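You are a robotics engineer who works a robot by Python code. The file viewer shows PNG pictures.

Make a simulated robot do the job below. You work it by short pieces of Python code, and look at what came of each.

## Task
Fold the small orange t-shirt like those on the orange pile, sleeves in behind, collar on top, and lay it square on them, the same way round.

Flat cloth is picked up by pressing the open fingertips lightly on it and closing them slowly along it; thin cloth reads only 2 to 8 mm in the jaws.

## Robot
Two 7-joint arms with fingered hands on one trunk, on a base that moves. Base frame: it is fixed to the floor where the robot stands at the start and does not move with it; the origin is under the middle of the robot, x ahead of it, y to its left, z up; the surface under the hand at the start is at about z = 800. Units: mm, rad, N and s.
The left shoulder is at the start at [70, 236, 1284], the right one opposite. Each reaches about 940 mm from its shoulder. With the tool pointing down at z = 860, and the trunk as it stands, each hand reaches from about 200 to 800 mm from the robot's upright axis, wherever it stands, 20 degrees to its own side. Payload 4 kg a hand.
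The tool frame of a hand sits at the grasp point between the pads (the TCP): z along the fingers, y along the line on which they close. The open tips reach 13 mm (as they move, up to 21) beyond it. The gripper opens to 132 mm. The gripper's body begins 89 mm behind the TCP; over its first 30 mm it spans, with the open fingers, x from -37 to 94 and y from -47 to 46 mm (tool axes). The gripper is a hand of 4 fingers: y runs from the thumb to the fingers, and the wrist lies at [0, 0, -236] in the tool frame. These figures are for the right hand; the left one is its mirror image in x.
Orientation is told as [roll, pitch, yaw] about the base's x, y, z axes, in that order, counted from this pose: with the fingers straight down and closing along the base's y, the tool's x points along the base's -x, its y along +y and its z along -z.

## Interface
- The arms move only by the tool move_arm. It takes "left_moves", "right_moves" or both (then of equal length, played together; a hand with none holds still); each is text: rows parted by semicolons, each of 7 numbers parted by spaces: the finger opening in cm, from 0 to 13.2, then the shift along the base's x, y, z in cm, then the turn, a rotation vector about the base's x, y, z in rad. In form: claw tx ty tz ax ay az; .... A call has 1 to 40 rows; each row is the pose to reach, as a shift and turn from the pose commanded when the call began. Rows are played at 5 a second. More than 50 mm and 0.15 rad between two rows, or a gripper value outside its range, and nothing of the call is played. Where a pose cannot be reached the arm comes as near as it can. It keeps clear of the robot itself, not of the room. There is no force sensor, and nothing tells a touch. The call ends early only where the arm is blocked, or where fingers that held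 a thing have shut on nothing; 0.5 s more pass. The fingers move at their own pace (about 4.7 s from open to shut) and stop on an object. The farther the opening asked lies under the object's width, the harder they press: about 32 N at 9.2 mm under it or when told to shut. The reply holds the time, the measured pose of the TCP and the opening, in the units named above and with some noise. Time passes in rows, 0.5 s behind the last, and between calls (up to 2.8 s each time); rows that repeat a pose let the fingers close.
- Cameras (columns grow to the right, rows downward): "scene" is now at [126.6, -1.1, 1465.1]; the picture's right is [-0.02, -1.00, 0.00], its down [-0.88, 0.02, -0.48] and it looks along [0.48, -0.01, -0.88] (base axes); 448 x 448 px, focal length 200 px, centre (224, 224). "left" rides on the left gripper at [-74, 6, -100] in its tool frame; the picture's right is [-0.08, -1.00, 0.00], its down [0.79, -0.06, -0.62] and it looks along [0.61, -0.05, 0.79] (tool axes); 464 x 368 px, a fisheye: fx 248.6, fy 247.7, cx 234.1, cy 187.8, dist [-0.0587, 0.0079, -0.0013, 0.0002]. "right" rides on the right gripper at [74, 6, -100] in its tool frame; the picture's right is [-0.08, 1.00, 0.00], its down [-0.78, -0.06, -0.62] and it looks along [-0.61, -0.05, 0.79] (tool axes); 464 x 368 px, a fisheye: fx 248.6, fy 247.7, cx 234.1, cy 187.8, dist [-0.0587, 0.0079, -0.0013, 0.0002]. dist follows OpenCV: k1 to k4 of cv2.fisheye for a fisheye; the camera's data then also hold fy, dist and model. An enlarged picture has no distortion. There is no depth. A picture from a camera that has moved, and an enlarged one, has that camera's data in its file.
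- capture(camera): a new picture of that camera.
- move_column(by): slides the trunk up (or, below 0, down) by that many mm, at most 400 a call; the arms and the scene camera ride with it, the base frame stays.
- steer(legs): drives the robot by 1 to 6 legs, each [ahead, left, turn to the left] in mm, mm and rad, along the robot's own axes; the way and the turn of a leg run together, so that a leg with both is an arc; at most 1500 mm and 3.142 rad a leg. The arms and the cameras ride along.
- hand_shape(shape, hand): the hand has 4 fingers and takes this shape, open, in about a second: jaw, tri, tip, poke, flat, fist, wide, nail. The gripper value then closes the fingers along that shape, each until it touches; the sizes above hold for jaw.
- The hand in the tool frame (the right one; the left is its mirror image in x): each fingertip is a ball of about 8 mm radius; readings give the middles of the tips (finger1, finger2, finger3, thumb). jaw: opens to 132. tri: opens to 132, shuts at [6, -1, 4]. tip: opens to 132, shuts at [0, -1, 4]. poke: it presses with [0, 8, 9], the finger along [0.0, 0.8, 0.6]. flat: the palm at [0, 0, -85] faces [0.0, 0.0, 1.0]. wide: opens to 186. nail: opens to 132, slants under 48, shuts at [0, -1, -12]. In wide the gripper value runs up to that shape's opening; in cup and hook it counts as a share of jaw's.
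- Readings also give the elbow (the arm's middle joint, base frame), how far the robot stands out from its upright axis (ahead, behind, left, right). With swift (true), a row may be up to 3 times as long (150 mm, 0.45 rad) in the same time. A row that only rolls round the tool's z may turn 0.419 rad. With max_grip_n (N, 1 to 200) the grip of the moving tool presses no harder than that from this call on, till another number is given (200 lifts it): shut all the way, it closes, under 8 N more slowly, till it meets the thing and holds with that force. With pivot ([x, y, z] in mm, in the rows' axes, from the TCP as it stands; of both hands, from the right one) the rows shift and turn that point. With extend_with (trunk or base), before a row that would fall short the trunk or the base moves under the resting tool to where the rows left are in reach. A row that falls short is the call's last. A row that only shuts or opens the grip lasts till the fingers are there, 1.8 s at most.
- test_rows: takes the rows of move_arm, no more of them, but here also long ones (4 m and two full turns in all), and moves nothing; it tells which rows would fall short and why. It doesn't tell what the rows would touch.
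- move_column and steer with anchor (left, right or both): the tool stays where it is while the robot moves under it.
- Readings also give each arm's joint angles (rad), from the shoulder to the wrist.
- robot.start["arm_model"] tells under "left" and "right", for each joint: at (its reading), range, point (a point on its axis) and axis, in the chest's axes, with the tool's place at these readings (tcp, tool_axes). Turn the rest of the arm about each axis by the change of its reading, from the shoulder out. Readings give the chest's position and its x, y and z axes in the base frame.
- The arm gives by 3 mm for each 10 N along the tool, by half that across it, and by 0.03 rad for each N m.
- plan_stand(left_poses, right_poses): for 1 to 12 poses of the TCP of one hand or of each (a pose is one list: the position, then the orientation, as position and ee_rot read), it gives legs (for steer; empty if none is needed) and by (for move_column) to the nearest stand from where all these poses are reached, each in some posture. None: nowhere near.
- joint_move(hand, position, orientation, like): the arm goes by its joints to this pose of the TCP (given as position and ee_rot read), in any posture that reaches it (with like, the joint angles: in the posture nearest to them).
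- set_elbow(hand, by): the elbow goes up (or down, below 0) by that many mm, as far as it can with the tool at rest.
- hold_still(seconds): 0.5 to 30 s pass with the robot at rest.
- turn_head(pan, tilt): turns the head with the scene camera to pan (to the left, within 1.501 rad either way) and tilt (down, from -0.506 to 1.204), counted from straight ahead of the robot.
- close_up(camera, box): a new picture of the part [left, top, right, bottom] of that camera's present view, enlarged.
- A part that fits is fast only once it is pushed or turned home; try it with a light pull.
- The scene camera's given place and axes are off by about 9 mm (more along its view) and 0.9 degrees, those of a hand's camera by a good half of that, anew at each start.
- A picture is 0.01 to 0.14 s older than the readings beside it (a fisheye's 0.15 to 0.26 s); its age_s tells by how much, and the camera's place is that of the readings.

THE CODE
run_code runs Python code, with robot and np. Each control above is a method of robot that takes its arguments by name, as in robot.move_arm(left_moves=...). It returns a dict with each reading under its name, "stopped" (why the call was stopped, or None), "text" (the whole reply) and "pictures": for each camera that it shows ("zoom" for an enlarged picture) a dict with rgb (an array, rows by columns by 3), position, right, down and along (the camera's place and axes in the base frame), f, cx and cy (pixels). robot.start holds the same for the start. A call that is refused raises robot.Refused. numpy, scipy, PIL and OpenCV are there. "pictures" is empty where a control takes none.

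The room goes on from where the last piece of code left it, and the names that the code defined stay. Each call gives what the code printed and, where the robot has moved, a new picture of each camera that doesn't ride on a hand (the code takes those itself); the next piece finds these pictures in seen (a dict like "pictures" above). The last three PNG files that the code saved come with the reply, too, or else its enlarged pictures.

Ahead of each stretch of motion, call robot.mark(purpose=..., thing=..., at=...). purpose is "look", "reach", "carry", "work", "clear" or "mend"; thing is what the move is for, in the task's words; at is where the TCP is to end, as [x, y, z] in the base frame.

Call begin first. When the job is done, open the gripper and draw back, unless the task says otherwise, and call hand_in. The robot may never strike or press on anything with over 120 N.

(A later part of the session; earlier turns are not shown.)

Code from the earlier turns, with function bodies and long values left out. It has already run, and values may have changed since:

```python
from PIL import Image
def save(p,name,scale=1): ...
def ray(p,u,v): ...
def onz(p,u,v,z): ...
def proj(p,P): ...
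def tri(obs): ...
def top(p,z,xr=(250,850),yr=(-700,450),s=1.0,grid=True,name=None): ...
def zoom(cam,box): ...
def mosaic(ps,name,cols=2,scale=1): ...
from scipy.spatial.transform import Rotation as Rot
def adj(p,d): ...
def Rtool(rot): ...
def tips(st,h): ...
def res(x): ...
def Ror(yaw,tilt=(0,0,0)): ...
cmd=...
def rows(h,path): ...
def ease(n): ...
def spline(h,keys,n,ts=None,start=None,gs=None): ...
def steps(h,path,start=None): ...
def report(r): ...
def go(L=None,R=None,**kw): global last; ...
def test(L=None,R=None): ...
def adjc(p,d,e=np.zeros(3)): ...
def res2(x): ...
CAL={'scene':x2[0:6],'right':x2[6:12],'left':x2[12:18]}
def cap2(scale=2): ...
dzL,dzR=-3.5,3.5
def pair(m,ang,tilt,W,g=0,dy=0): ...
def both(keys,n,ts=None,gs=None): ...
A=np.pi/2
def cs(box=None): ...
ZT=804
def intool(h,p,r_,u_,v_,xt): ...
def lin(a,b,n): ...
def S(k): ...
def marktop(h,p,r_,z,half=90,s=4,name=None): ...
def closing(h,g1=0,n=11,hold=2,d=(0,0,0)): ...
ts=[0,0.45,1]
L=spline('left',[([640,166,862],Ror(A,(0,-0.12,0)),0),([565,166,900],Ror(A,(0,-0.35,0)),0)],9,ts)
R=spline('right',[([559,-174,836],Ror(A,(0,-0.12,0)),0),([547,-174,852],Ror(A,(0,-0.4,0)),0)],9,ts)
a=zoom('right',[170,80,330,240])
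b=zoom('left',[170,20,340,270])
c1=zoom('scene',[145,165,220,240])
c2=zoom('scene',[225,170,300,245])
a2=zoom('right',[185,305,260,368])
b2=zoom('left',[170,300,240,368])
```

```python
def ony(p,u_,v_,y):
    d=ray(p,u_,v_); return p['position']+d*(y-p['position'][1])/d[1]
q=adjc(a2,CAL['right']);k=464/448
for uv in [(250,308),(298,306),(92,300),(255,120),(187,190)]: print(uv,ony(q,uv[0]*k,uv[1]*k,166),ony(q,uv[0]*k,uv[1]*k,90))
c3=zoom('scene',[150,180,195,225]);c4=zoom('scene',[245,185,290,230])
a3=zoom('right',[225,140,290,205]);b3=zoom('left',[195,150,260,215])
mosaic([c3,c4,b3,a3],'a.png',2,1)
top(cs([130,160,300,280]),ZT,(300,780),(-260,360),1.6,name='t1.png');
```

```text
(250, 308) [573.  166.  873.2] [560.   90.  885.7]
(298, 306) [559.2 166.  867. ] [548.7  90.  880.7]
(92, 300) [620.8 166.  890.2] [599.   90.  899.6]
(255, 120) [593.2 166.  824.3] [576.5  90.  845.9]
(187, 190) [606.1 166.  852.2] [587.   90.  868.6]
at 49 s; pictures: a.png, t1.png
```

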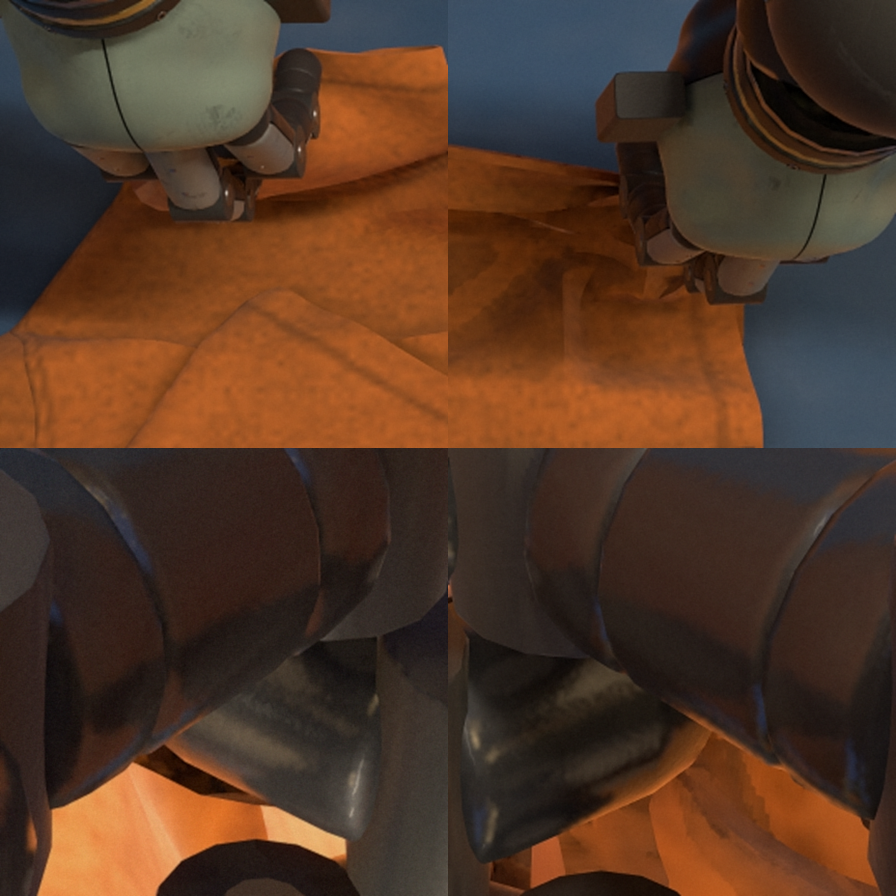

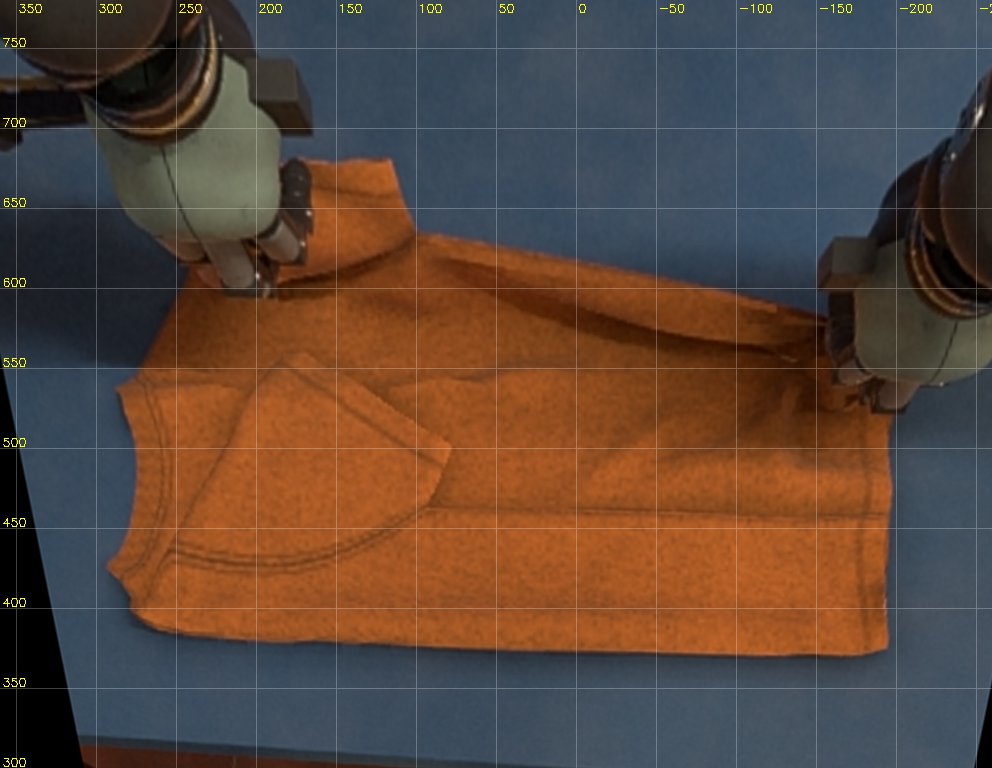

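```python
ts=[0,0.55,1]
L=spline('left',[([505,166,882],Ror(A,(0,-0.5,0)),0),([462,166,842],Ror(A,(0,-0.6,0)),0)],9,ts)
R=spline('right',[([531,-174,849],Ror(A,(0,-0.62,0)),0),([518,-174,841],Ror(A,(0,-0.8,0)),0)],9,ts)
print(steps('left',L),steps('right',R))
r=go(L,R)
pl7,pr7=cap2()
top(cs([130,160,300,280]),ZT,(300,780),(-260,360),1.6,name='t1.png');
```

```text
(np.float64(17.9), np.float64(0.041)) (np.float64(4.7), np.float64(0.062))
t 51.3 stopped None
left [460.6 166.5 842.1] err [-1.4  0.5  0.1] rot mrad [-0.   1.   5.2] g 0.0 tips [[-23.5, -14.5, -3.0], [1.2, 20.6, 11.1], [23.0, -14.8, -3.1], [-0.2, 6.6, -0.6]] q [1.393, 0.7, -2.03, 2.222, -1.059, -1.044, -0.187]
right [ 517.6 -174.   841.7] err [-0.4  0.   0.7] rot mrad [-2.   2.   3.2] g 0.0 tips [[22.7, -13.0, -3.5], [0.5, 19.4, 10.3], [-23.2, -13.7, -3.1], [-0.3, 6.6, 0.5]] q [1.487, 0.712, -2.297, 2.136, -0.365, -1.173, -0.703]
at 51 s; pictures: scene, l.png, r.png, t1.png
```

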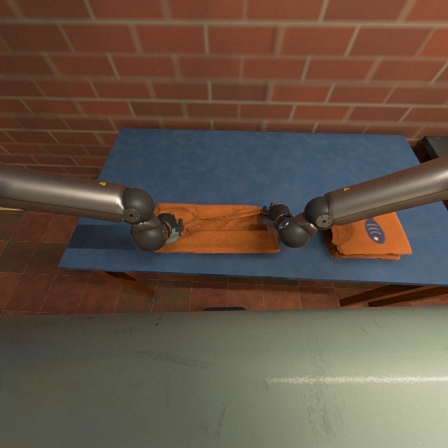

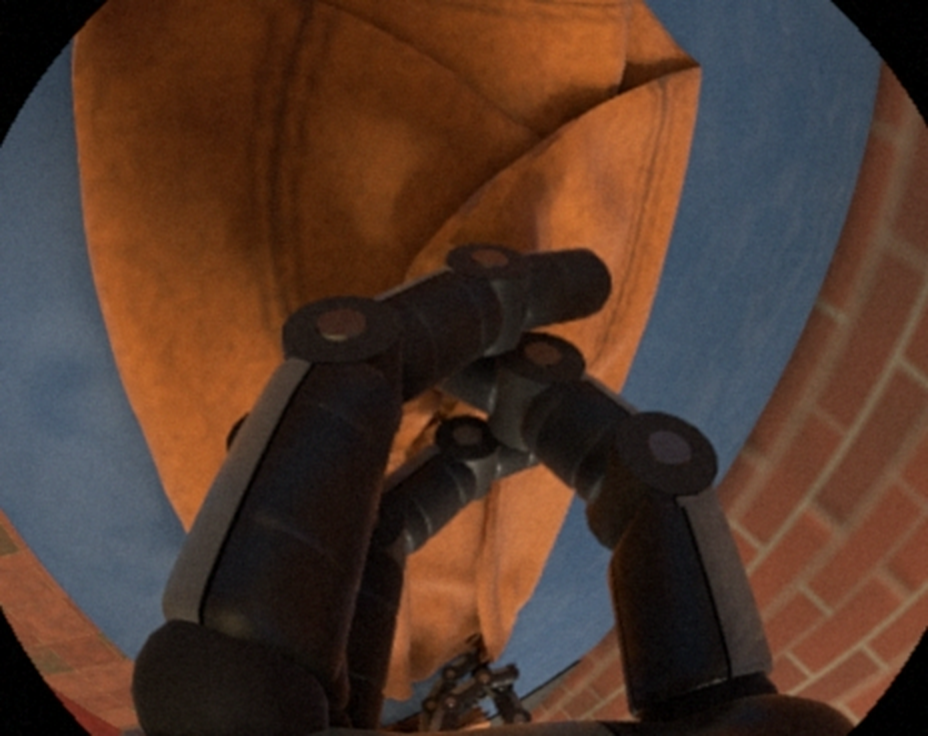

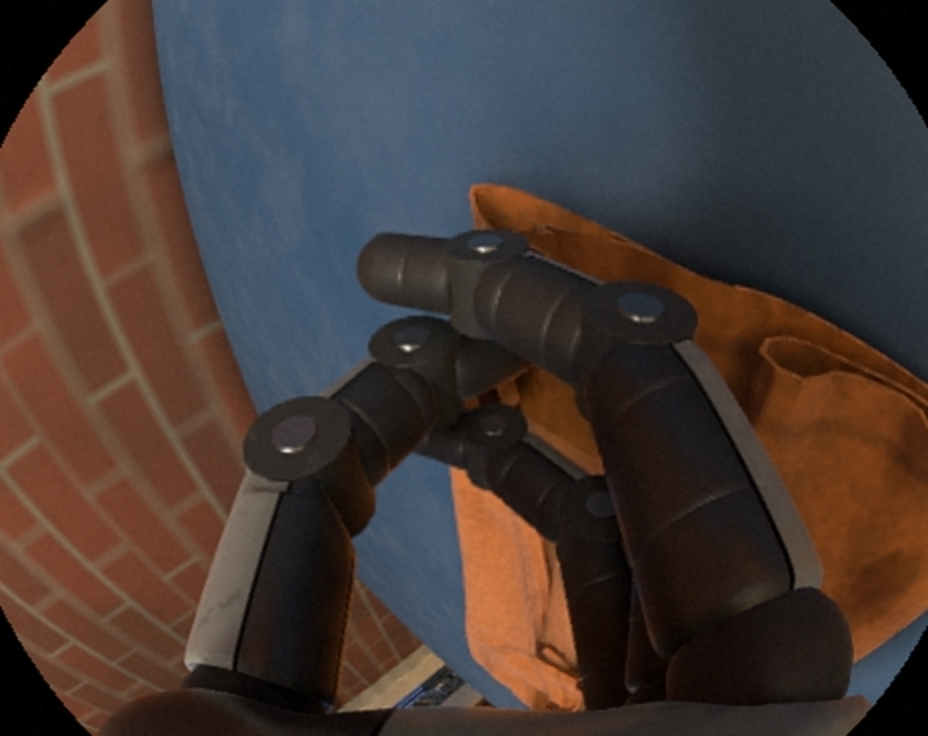

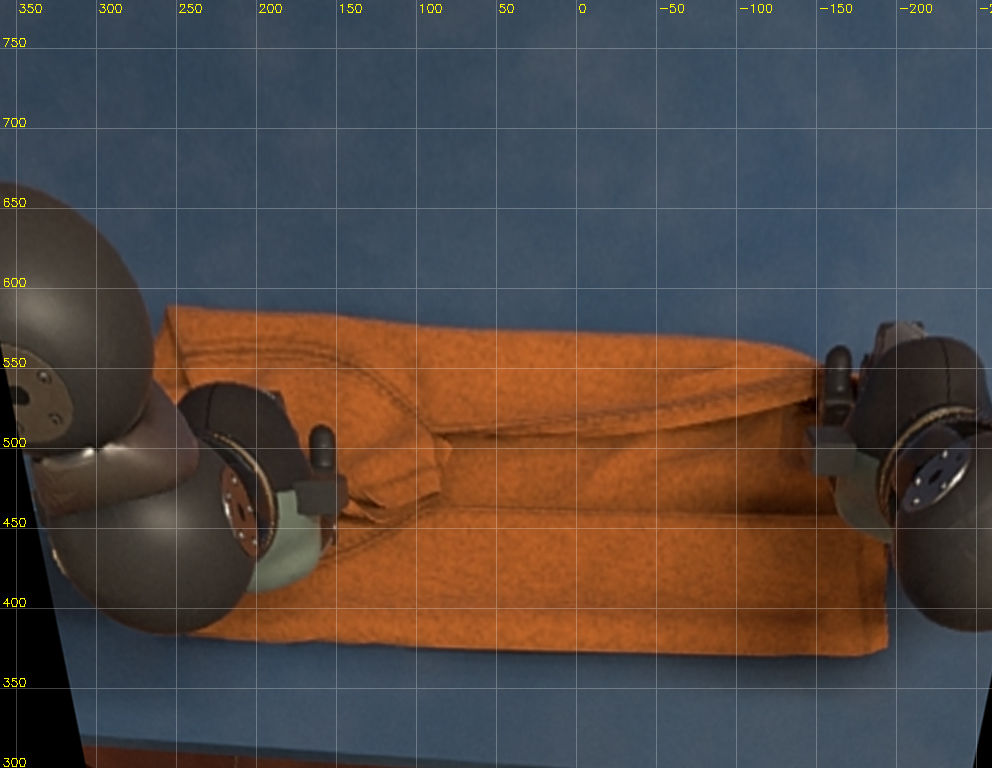

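```python
RL,RR=cmd['left']['R'],cmd['right']['R']
L=spline('left',[([444,166,835],RL,0)],4);R=spline('right',[([497,-176,837],RR,0)],4)
r=go(L,R)
robot.mark(purpose='clear',thing='small orange t-shirt, second side fold',at=[440.,200.,930.])
L=lin(L[-1],([440,166,837],RL,40),8);R=lin(R[-1],([492,-176,840],RR,40),8)
L+=spline('left',[([432,170,870],RL,40),([450,235,950],Ror(A-0.25,(0,-0.3,0)),56)],8,start=S(L[-1]))
R+=spline('right',[([482,-176,872],RR,40),([440,-150,960],Ror(A-0.25,(0,-0.4,0)),56)],8,start=S(R[-1]))
print(steps('left',L),steps('right',R))
r=go(L,R)
pl8,pr8=cap2()
top(cs([130,160,300,280]),ZT+4,(300,700),(-260,360),1.6,name='t1.png');
```

```text
t 52.7 stopped None
left [443.2 166.3 835.7] err [-0.8  0.3  0.7] rot mrad [-2.   1.   5.2] g 0.0 tips [[-23.5, -14.5, -3.0], [1.2, 20.6, 11.1], [23.0, -14.8, -3.1], [-0.2, 6.6, -0.6]] q [1.363, 0.693, -2.04, 2.246, -1.084, -1.093, -0.143]
right [ 496.2 -175.6  838.3] err [-0.8  0.4  1.3] rot mrad [-2.   2.   5.2] g 0.0 tips [[22.7, -13.0, -3.5], [0.5, 19.4, 10.3], [-23.2, -13.7, -3.1], [0.1, 8.3, -1.2]] q [1.508, 0.696, -2.384, 2.18, -0.271, -1.222, -0.728]
(np.float64(23.7), np.float64(0.089)) (np.float64(23.1), np.float64(0.108))
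t 60.0 stopped None
left [449.3 235.2 951.5] err [-0.7  0.2  1.5] rot mrad [-3.5 -1.   1.3] g 55.2 tips [[-23.0, 35.9, 5.4], [0.4, 35.8, 5.6], [23.2, 34.9, 5.3], [0.3, -37.7, 4.6]] q [1.791, 0.956, -1.943, 2.342, -1.276, -0.339, -0.475]
right [ 438.9 -149.1  960.7] err [-1.1  0.9  0.7] rot mrad [ 1.  -2.5 -1. ] g 55.2 tips [[23.5, 36.5, 4.8], [-0.4, 36.4, 4.4], [-23.7, 35.8, 5.2], [0.2, -37.4, 3.5]] q [1.836, 0.602, -1.981, 2.407, -1.316, -0.436, 0.454]
at 60 s; pictures: scene, l.png, r.png, t1.png
```

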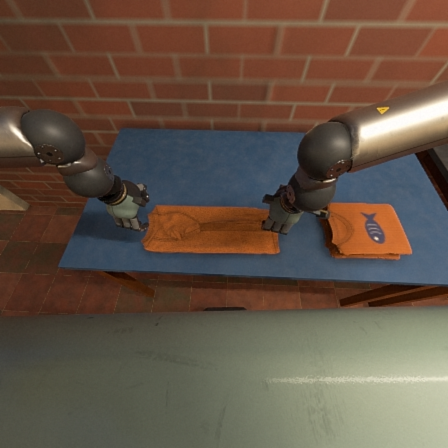

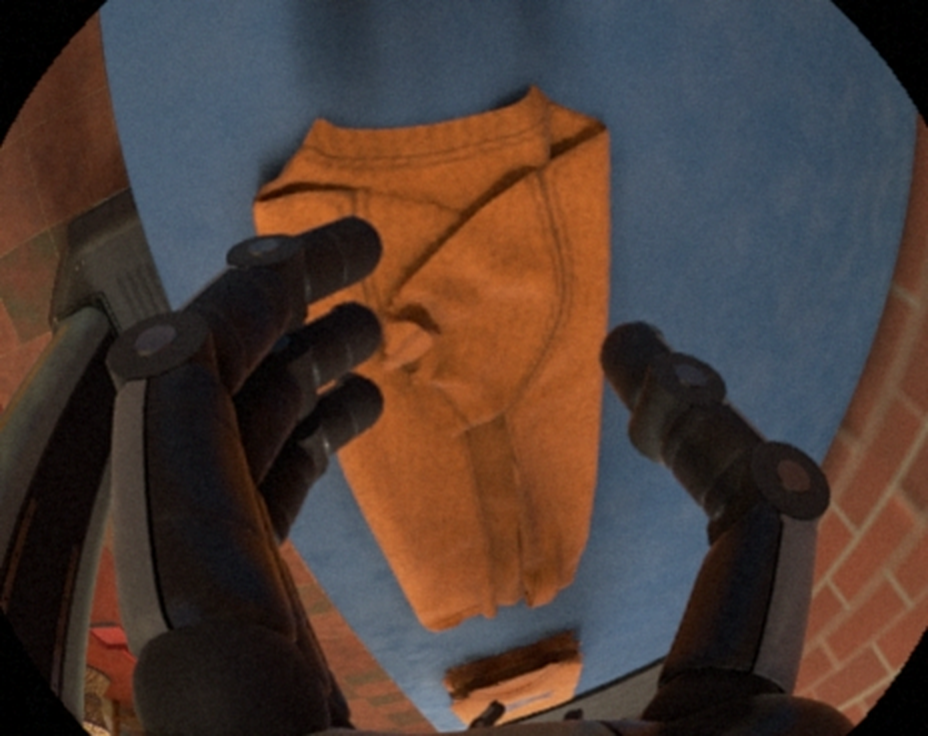

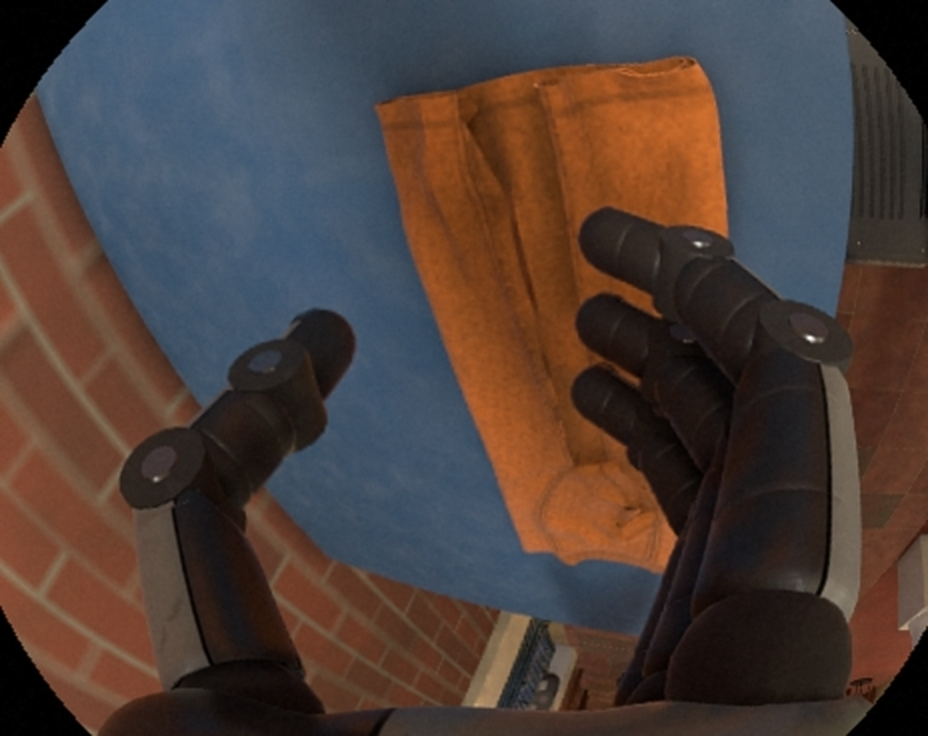

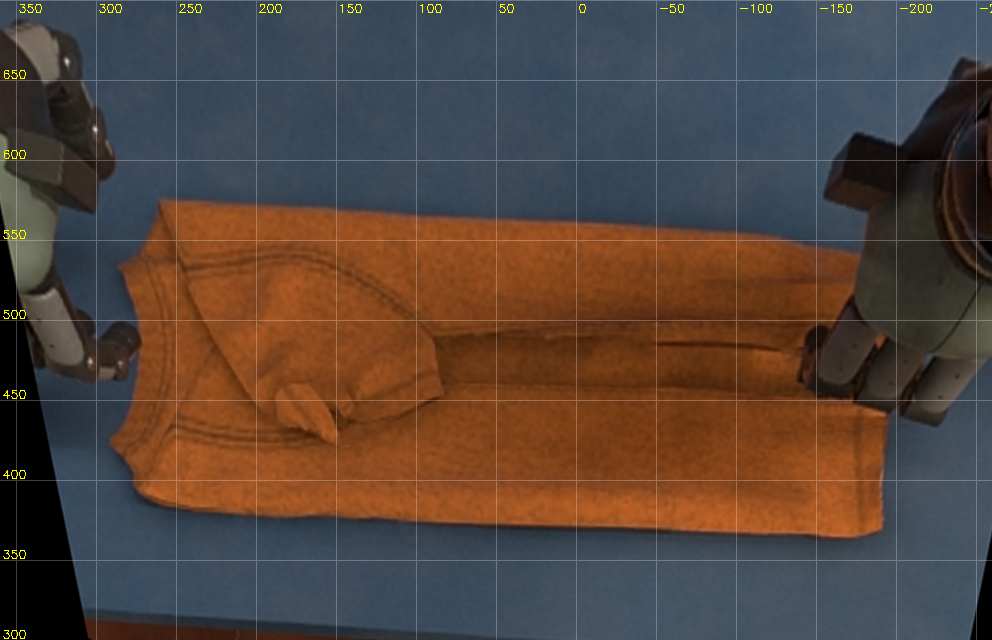

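```python
ia=top(adjc(pr8,CAL['right']),809,(320,620),(-260,0),2.2); ib=top(adjc(pl8,CAL['left']),806,(320,620),(60,340),2.2)
Image.fromarray(np.hstack([ib,ia])).save('t1.png')
Y0=-0.05
hR=np.array([389.,-147.]);hL=np.array([525.,-153.])
def Rt_(yaw,tx): return Ror(yaw,(tx,0,0))
for tx in [0.3,0.5,0.7]:
    Lp=[([500,0,930],Ror(0.6),56),(np.r_[hL,860],Ror(Y0),56),(np.r_[hL,812],Ror(Y0),56),([535,40,980],Rt_(Y0,-tx/2),0),([545,220,850],Rt_(Y0,-tx),0)]
    Rp=[([400,-150,920],Ror(0.6),56),(np.r_[hR,860],Ror(Y0),56),(np.r_[hR,816],Ror(Y0),56),([399,46,980],Rt_(Y0,-tx/2),0),([409,226,850],Rt_(Y0,-tx),0)]
    print(tx);test(Lp,Rp)
```

```text
0.3
left hand would fall short: row 2 (row 2: the arm would meet the other arm; short by 23.0 mm and 0.087 rad; another posture of the arm reaches the last pose; with extend_with the robot looks for a place from which the rows are in reach)
right hand would fall short: row 5 (row 5: joint 2, 5 at its end (1 is at the shoulder); short by 113.0 mm and 0.087 rad; no clear posture reaches the last pose from here; it does with the base 0.0 mm ahead and 200.0 to the left; with extend_with the robot looks for a place from which the rows are in reach)
left fingertips at the last pose, as now bent (base frame): [[569.0, 251.0, 836.0], [546.0, 253.0, 835.0], [523.0, 253.0, 835.0], [542.0, 183.0, 858.0]]
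right fingertips at the last pose, as now bent (base frame): [[386.0, 260.0, 835.0], [409.0, 259.0, 835.0], [432.0, 258.0, 836.0], [406.0, 189.0, 858.0]]
0.5
left hand would fall short: row 2 (row 2: the arm would meet the other arm; short by 23.0 mm and 0.087 rad; another posture of the arm reaches the last pose; with extend_with the robot looks for a place from which the rows are in reach)
right hand would fall short: row 5 (row 5: joint 2, 5 at its end (1 is at the shoulder); short by 157.0 mm and 0.192 rad; no clear posture reaches the last pose from here; it does with the base 0.0 mm ahead and 300.0 to the left; with extend_with the robot looks for a place from which the rows are in reach)
left fingertips at the last pose, as now bent (base frame): [[569.0, 247.0, 830.0], [546.0, 249.0, 829.0], [523.0, 249.0, 829.0], [542.0, 185.0, 865.0]]
right fingertips at the last pose, as now bent (base frame): [[386.0, 256.0, 829.0], [409.0, 255.0, 829.0], [432.0, 254.0, 830.0], [406.0, 191.0, 865.0]]
0.7
left hand would fall short: row 2 (row 2: the arm would meet the other arm; short by 23.0 mm and 0.087 rad; another posture of the arm reaches the last pose; with extend_with the robot looks for a place from which the rows are in reach)
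right hand would fall short: row 5 (row 5: the arm would meet the robot's body; short by 200.0 mm and 0.332 rad; no clear posture reaches the last pose from here; it does with the base 0.0 mm ahead and 300.0 to the left; with extend_with the robot looks for a place from which the rows are in reach)
left fingertips at the last pose, as now bent (base frame): [[569.0, 243.0, 825.0], [546.0, 244.0, 824.0], [523.0, 244.0, 824.0], [542.0, 188.0, 872.0]]
right fingertips at the last pose, as now bent (base frame): [[386.0, 251.0, 823.0], [409.0, 250.0, 824.0], [432.0, 249.0, 825.0], [406.0, 195.0, 871.0]]
at 60 s; pictures: scene, t1.png
```

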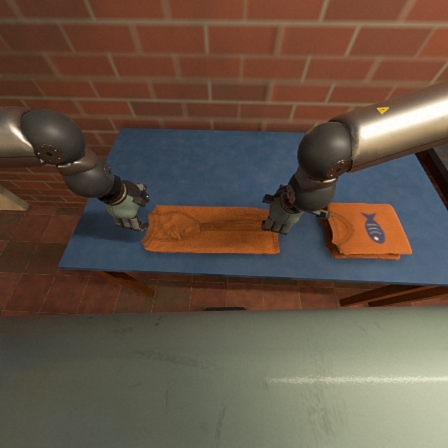

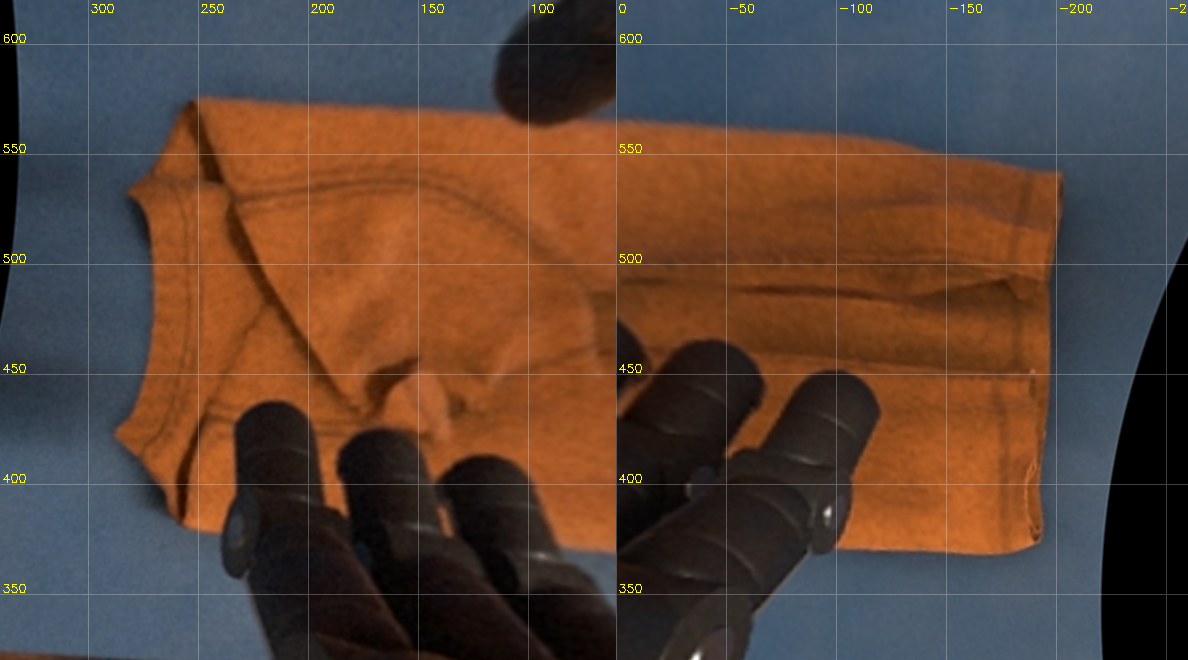

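```python
def tst(L,R):
    a={}
    if L: a['left_moves']=rows('left',L)
    if R: a['right_moves']=rows('right',R)
    t=robot.test_rows(**a)['text'];print('\n'.join(l for l in t.split('\n') if 'fingertips' not in l))
Y1=np.pi-0.05
hN=np.array([386.,-147.]);hF=np.array([526.,-153.])
for tx in [0.3,0.55]:
    Lp=[([400,60,930],Ror(2.3),56),(np.r_[hN,870],Ror(Y1),56),(np.r_[hN,812],Ror(Y1),56),([396,46,980],Rt_(Y1,-tx/2),0),([406,226,850],Rt_(Y1,-tx),0)]
    Rp=[([510,-155,920],Ror(2.3),56),(np.r_[hF,870],Ror(Y1),56),(np.r_[hF,816],Ror(Y1),56),([536,40,980],Rt_(Y1,-tx/2),0),([546,220,850],Rt_(Y1,-tx),0)]
    print(tx);tst(Lp,Rp)
    print('single');tst(Lp,None) ; tst(None,Rp)
```

```text
0.3
left hand would fall short: row 5 (row 5: the arm would meet the other arm; short by 144.0 mm and 0.105 rad; another posture of the arm reaches the last pose; with extend_with the robot looks for a place from which the rows are in reach)
right hand would fall short: row 5 (row 5: the arm would meet the other arm; short by 163.0 mm and 0.122 rad; no clear posture reaches the last pose from here; it does with the base 0.0 mm ahead and 200.0 to the left; it does with the tool turned by [0.524, -0.017, 0.0] rad about the base axes; with extend_with the robot looks for a place from which the rows are in reach)
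single
left hand would fall short: row 2, 3, 4 (row 2: the arm would meet the other arm; short by 76.0 mm and 0.279 rad; another posture of the arm reaches the last pose; with extend_with the robot looks for a place from which the rows are in reach)
right hand would fall short: row 5 (row 5: joint 2, 5 at its end (1 is at the shoulder); short by 151.0 mm and 0.122 rad; no clear posture reaches the last pose from here; it does with the base 0.0 mm ahead and 200.0 to the left; it does with the tool turned by [0.524, -0.017, 0.0] rad about the base axes; with extend_with the robot looks for a place from which the rows are in reach)
0.55
left hand would fall short: row 5 (row 5: the arm would meet the other arm; short by 168.0 mm and 0.227 rad; another posture of the arm reaches the last pose; with extend_with the robot looks for a place from which the rows are in reach)
right hand would fall short: row 5 (row 5: the arm would meet the other arm; short by 217.0 mm and 0.314 rad; no clear posture reaches the last pose from here; it does with the base 0.0 mm ahead and 300.0 to the left; with extend_with the robot looks for a place from which the rows are in reach)
single
left hand would fall short: row 2, 3, 4 (row 2: the arm would meet the other arm; short by 76.0 mm and 0.279 rad; another posture of the arm reaches the last pose; with extend_with the robot looks for a place from which the rows are in reach)
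right hand would fall short: row 5 (row 5: joint 2, 5 at its end (1 is at the shoulder); short by 197.0 mm and 0.279 rad; no clear posture reaches the last pose from here; it does with the base 0.0 mm ahead and 300.0 to the left; with extend_with the robot looks for a place from which the rows are in reach)
at 60 s; pictures: scene
```

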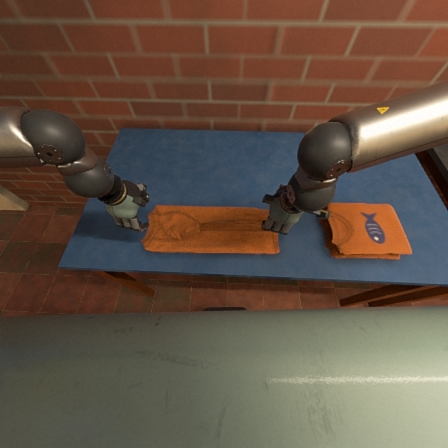

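```python
def pr_(c,ang,w,yaw,tx=0,g=0):
    # c: middle; ang: direction from right hand to left hand
    d=np.array([np.cos(ang),np.sin(ang),0]);R=Rot.from_rotvec([tx,0,0])*Rot.from_euler('z',yaw)
    c=np.array(c,float);return (c+d*w/2+[0,0,dzL],R,g),(c-d*w/2+[0,0,dzR],R,g)
def tp(keys,preL=[],preR=[]): tst(preL+[k[0] for k in keys],preR+[k[1] for k in keys])
for nm,a0,sg,preL,preR in [('A',np.pi-0.05,-1,[([400,60,930],Ror(2.3),56)],[([510,-155,920],Ror(2.3),56)]),('B',-0.05,1,[([540,20,930],Ror(0.6),56)],[([390,-150,920],Ror(0.6),56)])]:
  for tx in [0.25,0.5]:
    K=[pr_([456,-150,870],a0,140,a0),pr_([456,-150,815],a0,140,a0),pr_([456,-180,1050],a0,140,a0),pr_([460,-60,980],a0,140,a0,-tx/2),pr_([464,20,850],a0,140,a0,-tx)]
    print(nm,tx,'half fold');tp(K,preL,preR)
    K=[pr_([456,-150,870],a0,140,a0),pr_([456,-150,1100],a0,146,a0)]+[pr_([450,y_,1130],a0+sg*t_,146,a0+sg*t_) for y_,t_ in [(-80,0.8),(0,1.57),(50,2.35),(100,3.1)]]
    a1=a0+sg*3.1
    K+=[pr_([430,0,1000],a1,146,a1,tx/2),pr_([425,-110,880],a1,146,a1,tx)]
    print(nm,tx,'carry');tp(K,preL,preR)
```

```text
A 0.25 half fold
every row is in reach
A 0.25 carry
left hand would fall short: row 9 (row 9: joint 2, 5 at its end (1 is at the shoulder); short by 12.0 mm and 0.017 rad; no clear posture reaches the last pose from here; it does with the base -71.0 mm ahead and -71.0 to the left; it does with the tool turned by [-0.262, 0.0, 0.0] rad about the base axes; with extend_with the robot looks for a place from which the rows are in reach)
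A 0.5 half fold
right hand would fall short: row 6 (row 6: the arm would meet the other arm; short by 85.0 mm and 0.157 rad; the last pose is in reach with the trunk moved by 50.0 mm; with extend_with the robot looks for a place from which the rows are in reach)
A 0.5 carry
left hand would fall short: row 9 (row 9: the arm would meet the robot's body; short by 101.0 mm and 0.175 rad; no clear posture reaches the last pose from here; it does with the base 0.0 mm ahead and -200.0 to the left; it does with the tool turned by [-0.524, 0.0, 0.0] rad about the base axes; with extend_with the robot looks for a place from which the rows are in reach)
right hand would fall short: row 9 (row 9: the arm would meet the other arm; short by 91.0 mm and 0.157 rad; another posture of the arm reaches the last pose; with extend_with the robot looks for a place from which the rows are in reach)
B 0.25 half fold
left hand would fall short: row 2, 4 (row 2: the arm would meet the other arm; short by 11.0 mm and 0.035 rad; another posture of the arm reaches the last pose; with extend_with the robot looks for a place from which the rows are in reach)
B 0.25 carry
left hand would fall short: row 2 (row 2: the arm would meet the other arm; short by 11.0 mm and 0.035 rad; the last pose is in reach with the trunk moved by -500.0 mm; with extend_with the robot looks for a place from which the rows are in reach)
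B 0.5 half fold
left hand would fall short: row 2, 4 (row 2: the arm would meet the other arm; short by 11.0 mm and 0.035 rad; another posture of the arm reaches the last pose; with extend_with the robot looks for a place from which the rows are in reach)
B 0.5 carry
left hand would fall short: row 2, 9 (row 2: the arm would meet the other arm; short by 11.0 mm and 0.035 rad; no clear posture reaches the last pose from here; it does with the base -141.0 mm ahead and -141.0 to the left; with extend_with the robot looks for a place from which the rows are in reach)
at 60 s; pictures: scene
```

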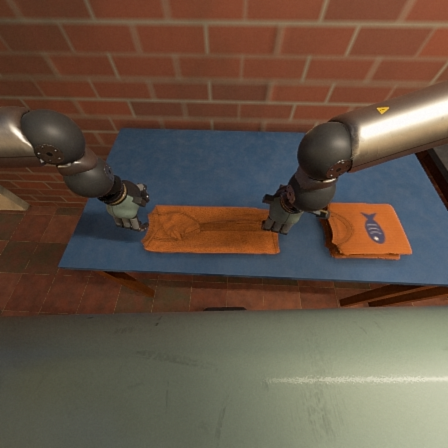

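```python
hN=np.array([387.,-146.]);hF=np.array([527.,-153.])
robot.mark(purpose='reach',thing='small orange t-shirt, hem corners',at=[387.,-146.,812.])
L=spline('left',[([395,60,935],Ror(2.25),56),([386,-115,885],Ror(Y1-0.1),56),(np.r_[hN,840],Ror(Y1),56)],22,[0,0.45,0.83,1])
R=spline('right',[([520,-158,925],Ror(2.25),56),([530,-155,880],Ror(Y1-0.1),56),(np.r_[hF,845],Ror(Y1),56)],22,[0,0.45,0.83,1])
print(steps('left',L),steps('right',R))
t=robot.test_rows(left_moves=rows('left',L),right_moves=rows('right',R))['text'];print(t.split('\n')[0])
if t.startswith('every row'):
    r=go(L,R)
    pl9,pr9=cap2()
    Image.fromarray(np.hstack([marktop('left',pl9,r,804,80,3),marktop('right',pr9,r,808,80,3)])).save('m.png')
```

```text
(np.float64(34.1), np.float64(0.135)) (np.float64(11.0), np.float64(0.14))
every row is in reach
t 65.4 stopped None
left [ 385.7 -145.8  840.9] err [-1.3  0.2  0.9] rot mrad [ 2.1  1.9 -4.6] g 55.2 tips [[-23.2, 35.9, 4.9], [0.4, 35.8, 5.6], [22.9, 35.7, 6.2], [0.3, -37.7, 4.6]] q [1.539, -0.265, -1.958, 1.48, -1.192, 0.002, 1.698]
right [ 526.1 -153.8  845.7] err [-0.9 -0.8  0.7] rot mrad [-1.7  5.1 -2.6] g 55.2 tips [[23.5, 36.5, 4.8], [-0.4, 36.4, 4.4], [-23.7, 35.8, 5.2], [0.2, -37.4, 3.5]] q [1.735, 0.414, -2.229, 1.67, -0.97, 0.094, -1.854]
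at 65 s; pictures: scene, l.png, r.png, m.png
```

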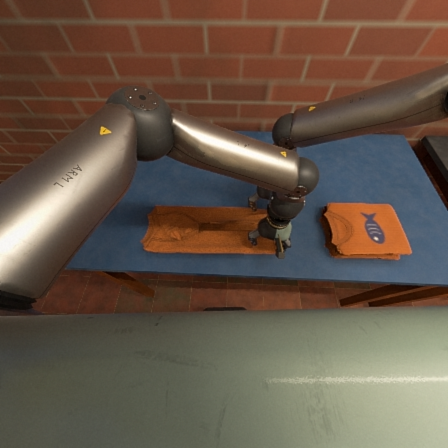

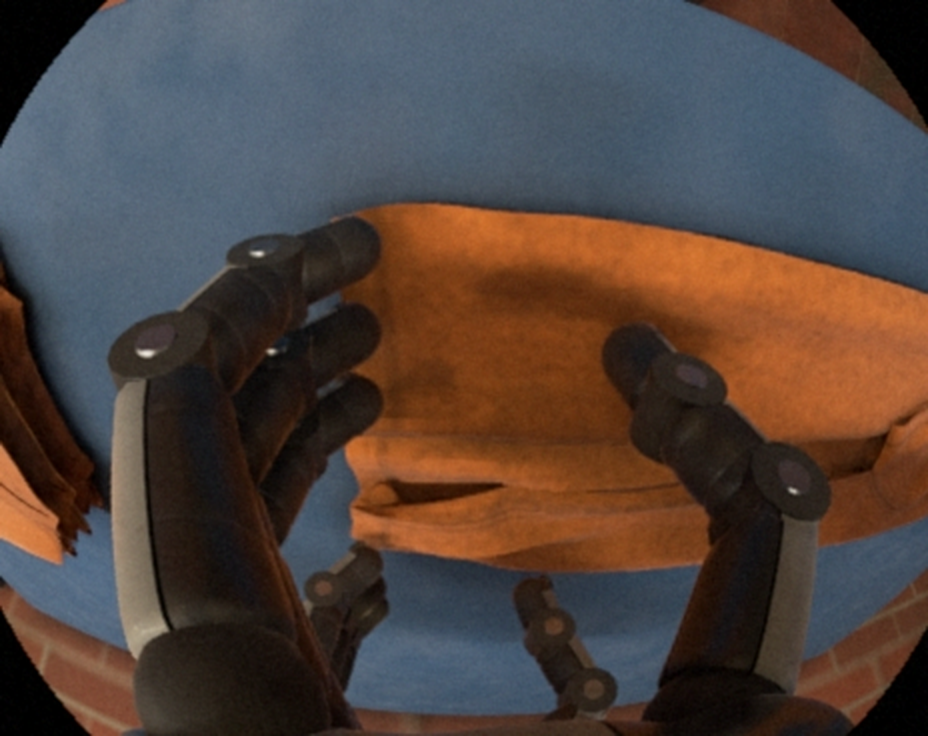

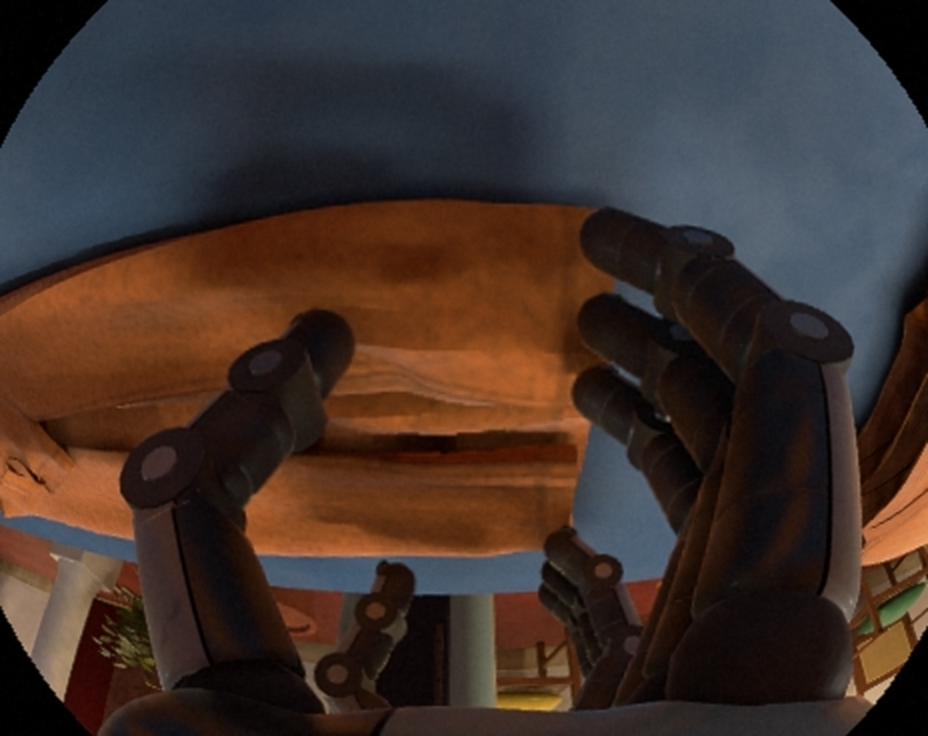

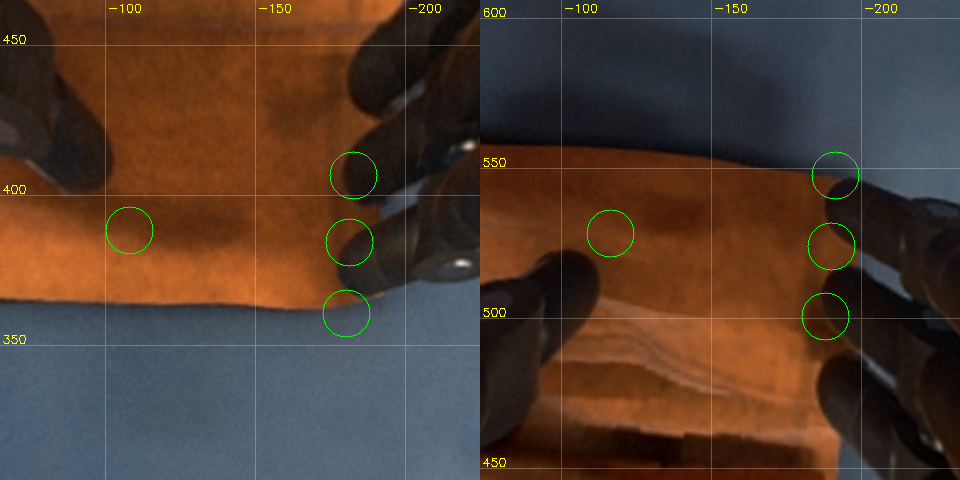

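```python
hN=np.array([387.,-141.]);hF=np.array([528.,-147.])
r=go(spline('left',[(np.r_[hN,824],Ror(Y1),56),(np.r_[hN,811],Ror(Y1),56)],6),spline('right',[(np.r_[hF,828],Ror(Y1),56),(np.r_[hF,815],Ror(Y1),56)],6))
pl9,pr9=cap2()
```

```text
t 66.8 stopped None
left [ 385.7 -141.7  815.3] err [-1.3 -0.7  4.3] rot mrad [-2.   0.1 -2.6] g 55.2 tips [[-22.3, 34.3, 4.8], [0.2, 34.5, 4.4], [22.5, 35.2, 4.9], [0.3, -37.7, 4.6]] q [1.499, -0.269, -2.016, 1.449, -1.138, -0.023, 1.677]
right [ 526.6 -147.3  818.8] err [-1.4 -0.3  3.8] rot mrad [-2.7  5.1 -2.6] g 55.4 tips [[23.5, 36.5, 4.8], [-0.4, 36.4, 4.4], [-23.7, 35.8, 5.2], [0.2, -37.4, 3.5]] q [1.67, 0.375, -2.243, 1.607, -0.937, 0.073, -1.868]
at 67 s; pictures: scene, l.png, r.png
```

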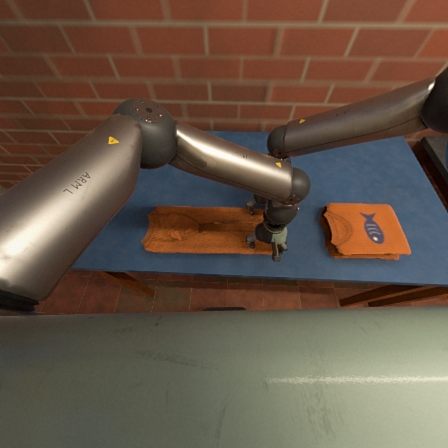

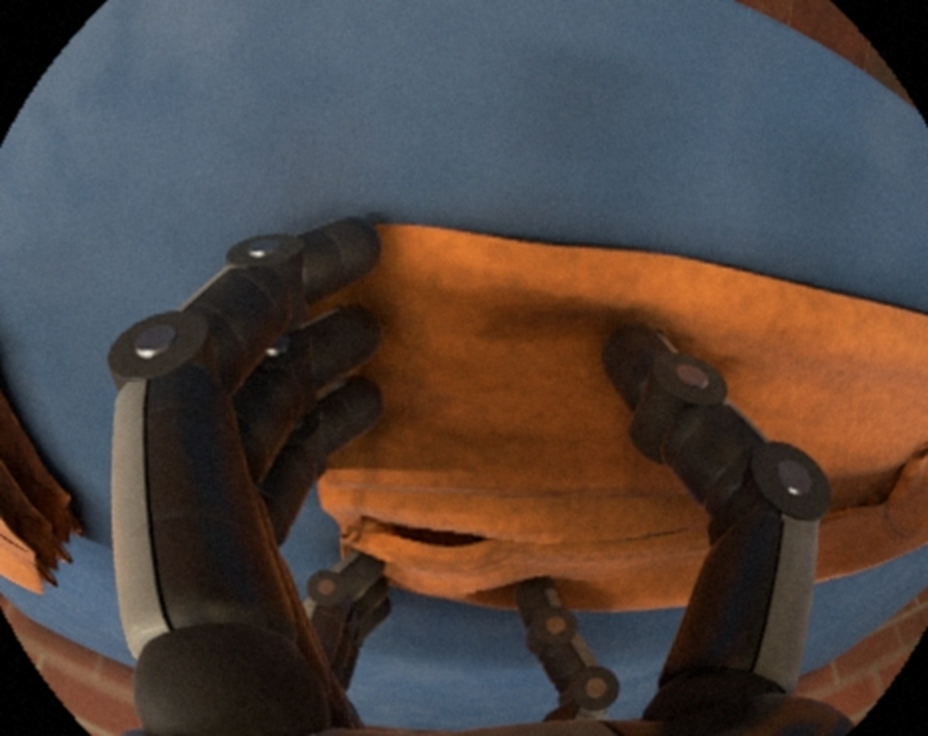

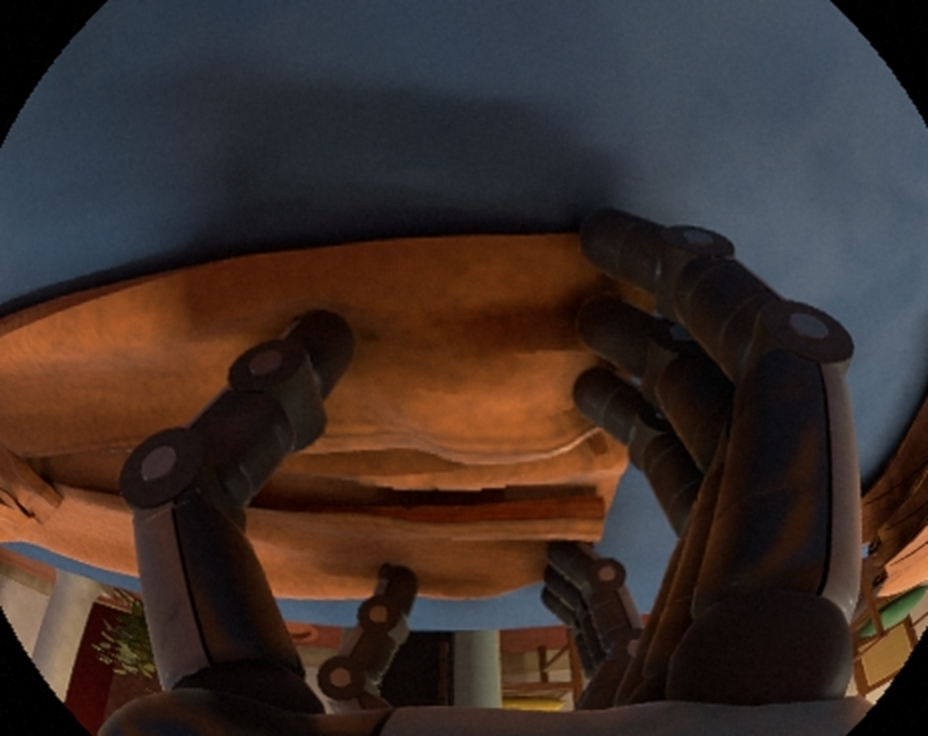

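```python
r=go(closing('left',n=13),closing('right',n=13))
pl9,pr9=cap2()
top(cs([130,160,320,280]),ZT+4,(300,700),(-300,360),1.5,name='t1.png');
```

```text
t 71.4 stopped None
left [ 385.6 -141.9  814.5] err [-1.4 -0.9  3.5] rot mrad [-2.   0.1 -3.6] g 10.1 tips [[-23.3, 0.9, 1.5], [0.3, 14.6, 3.9], [23.0, 7.1, 3.1], [-0.2, -6.4, -0.1]] q [1.497, -0.271, -2.016, 1.447, -1.138, -0.021, 1.674]
right [ 527.6 -147.1  817.3] err [-0.4 -0.1  2.3] rot mrad [-1.7  5.1 -2.6] g 8.7 tips [[23.3, -3.0, -0.8], [-0.1, 16.4, 5.7], [-23.1, 7.2, 2.8], [0.1, -4.9, -0.8]] q [1.669, 0.375, -2.244, 1.602, -0.935, 0.073, -1.869]
at 72 s; pictures: scene, l.png, r.png, t1.png
```

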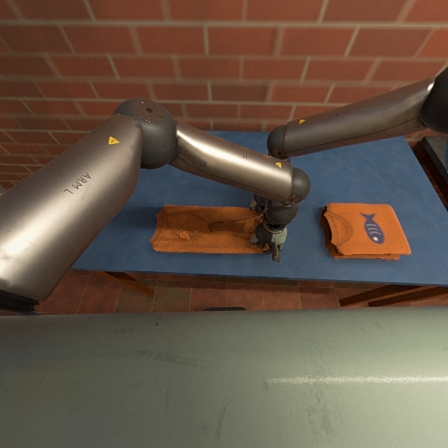

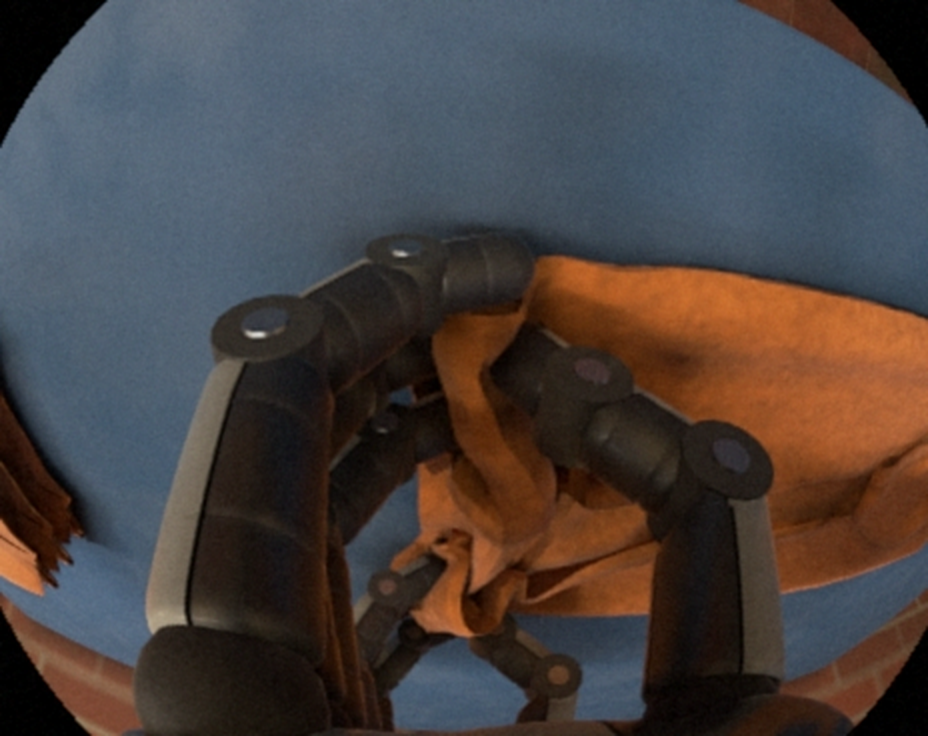

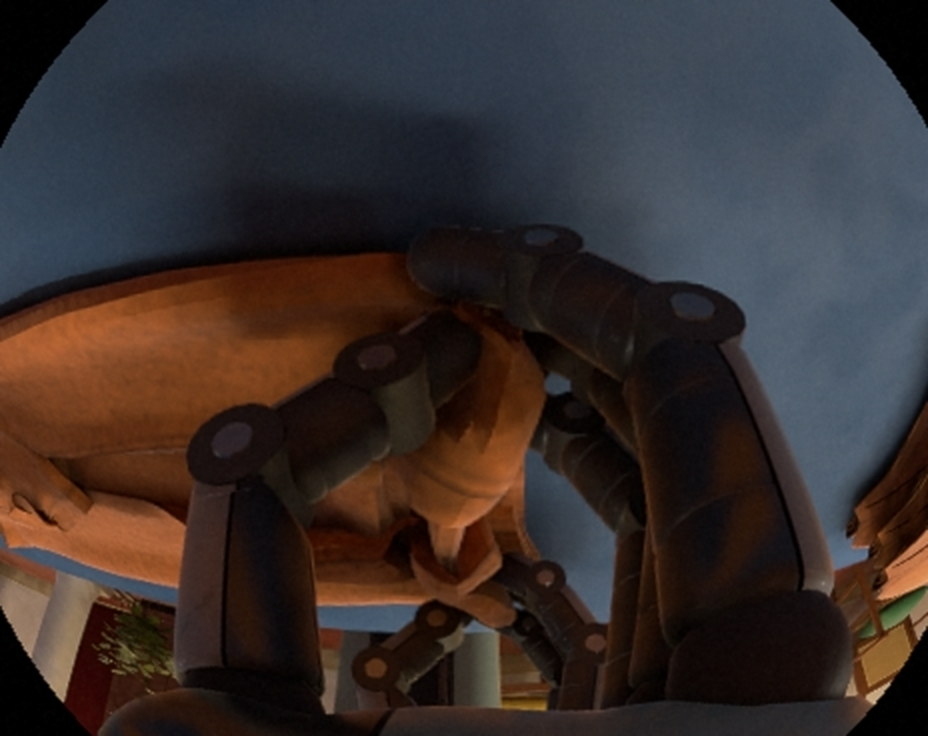

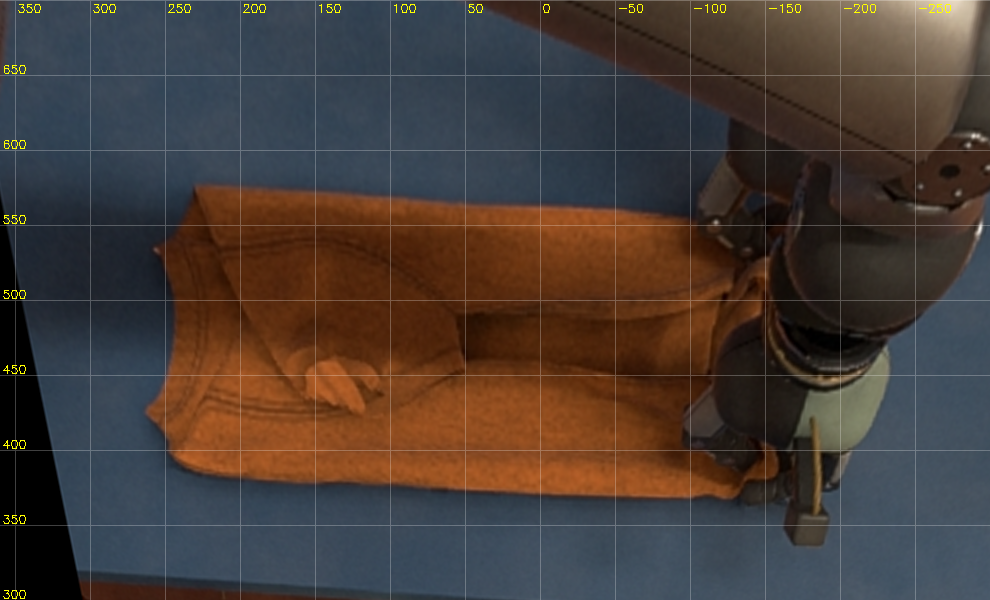

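```python
dzL,dzR=-1.7,1.7
robot.mark(purpose='work',thing='small orange t-shirt: fold the hem half up over the back',at=[395.,15.,845.])
w=np.linalg.norm(hN-hF);a0=np.arctan2(*(hN-hF)[::-1])%(2*np.pi);print(w,a0,Y1)
def pq(c,tx=0,g=0,w_=None,ang=None,yaw=None): return pr_(c,a0 if ang is None else ang,w_ or w+2,Y1 if yaw is None else yaw,tx,g)
L,R=both([pq([456,-168,880]),pq([455,-198,1005])],11)
t=robot.test_rows(left_moves=rows('left',L),right_moves=rows('right',R))['text'];print(t.split('\n')[0])
if t.startswith('every row'):
    r=go(L,R)
    pl9,pr9=cap2()
    top(cs([130,160,320,280]),ZT+4,(300,700),(-300,360),1.5,name='t1.png');
```

```text
141.12760183606892 3.099065118970009 3.0915926535897933
(np.float64(25.3), np.float64(0.0)) (np.float64(25.3), np.float64(0.0))
every row is in reach
t 74.2 stopped None
left [ 382.3 -195.7 1004. ] err [-1.2 -0.7  0.7] rot mrad [2.1 1.9 1.4] g 5.5 tips [[-23.0, -5.3, -2.1], [0.7, 16.6, 5.5], [22.3, 4.2, 3.3], [0.3, -3.7, -0.1]] q [1.937, -0.356, -1.801, 1.482, -1.241, 0.37, 1.81]
right [ 525.3 -201.6 1007.3] err [-1.2 -0.6  0.6] rot mrad [ 0.3  5.  -2.6] g 2.8 tips [[23.3, -7.3, -1.0], [0.8, 17.8, 7.4], [-23.1, 8.1, 4.0], [0.7, -0.5, -2.3]] q [2.065, 0.593, -2.154, 1.84, -1.185, 0.314, -1.902]
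at 74 s; pictures: scene, l.png, r.png, t1.png
```

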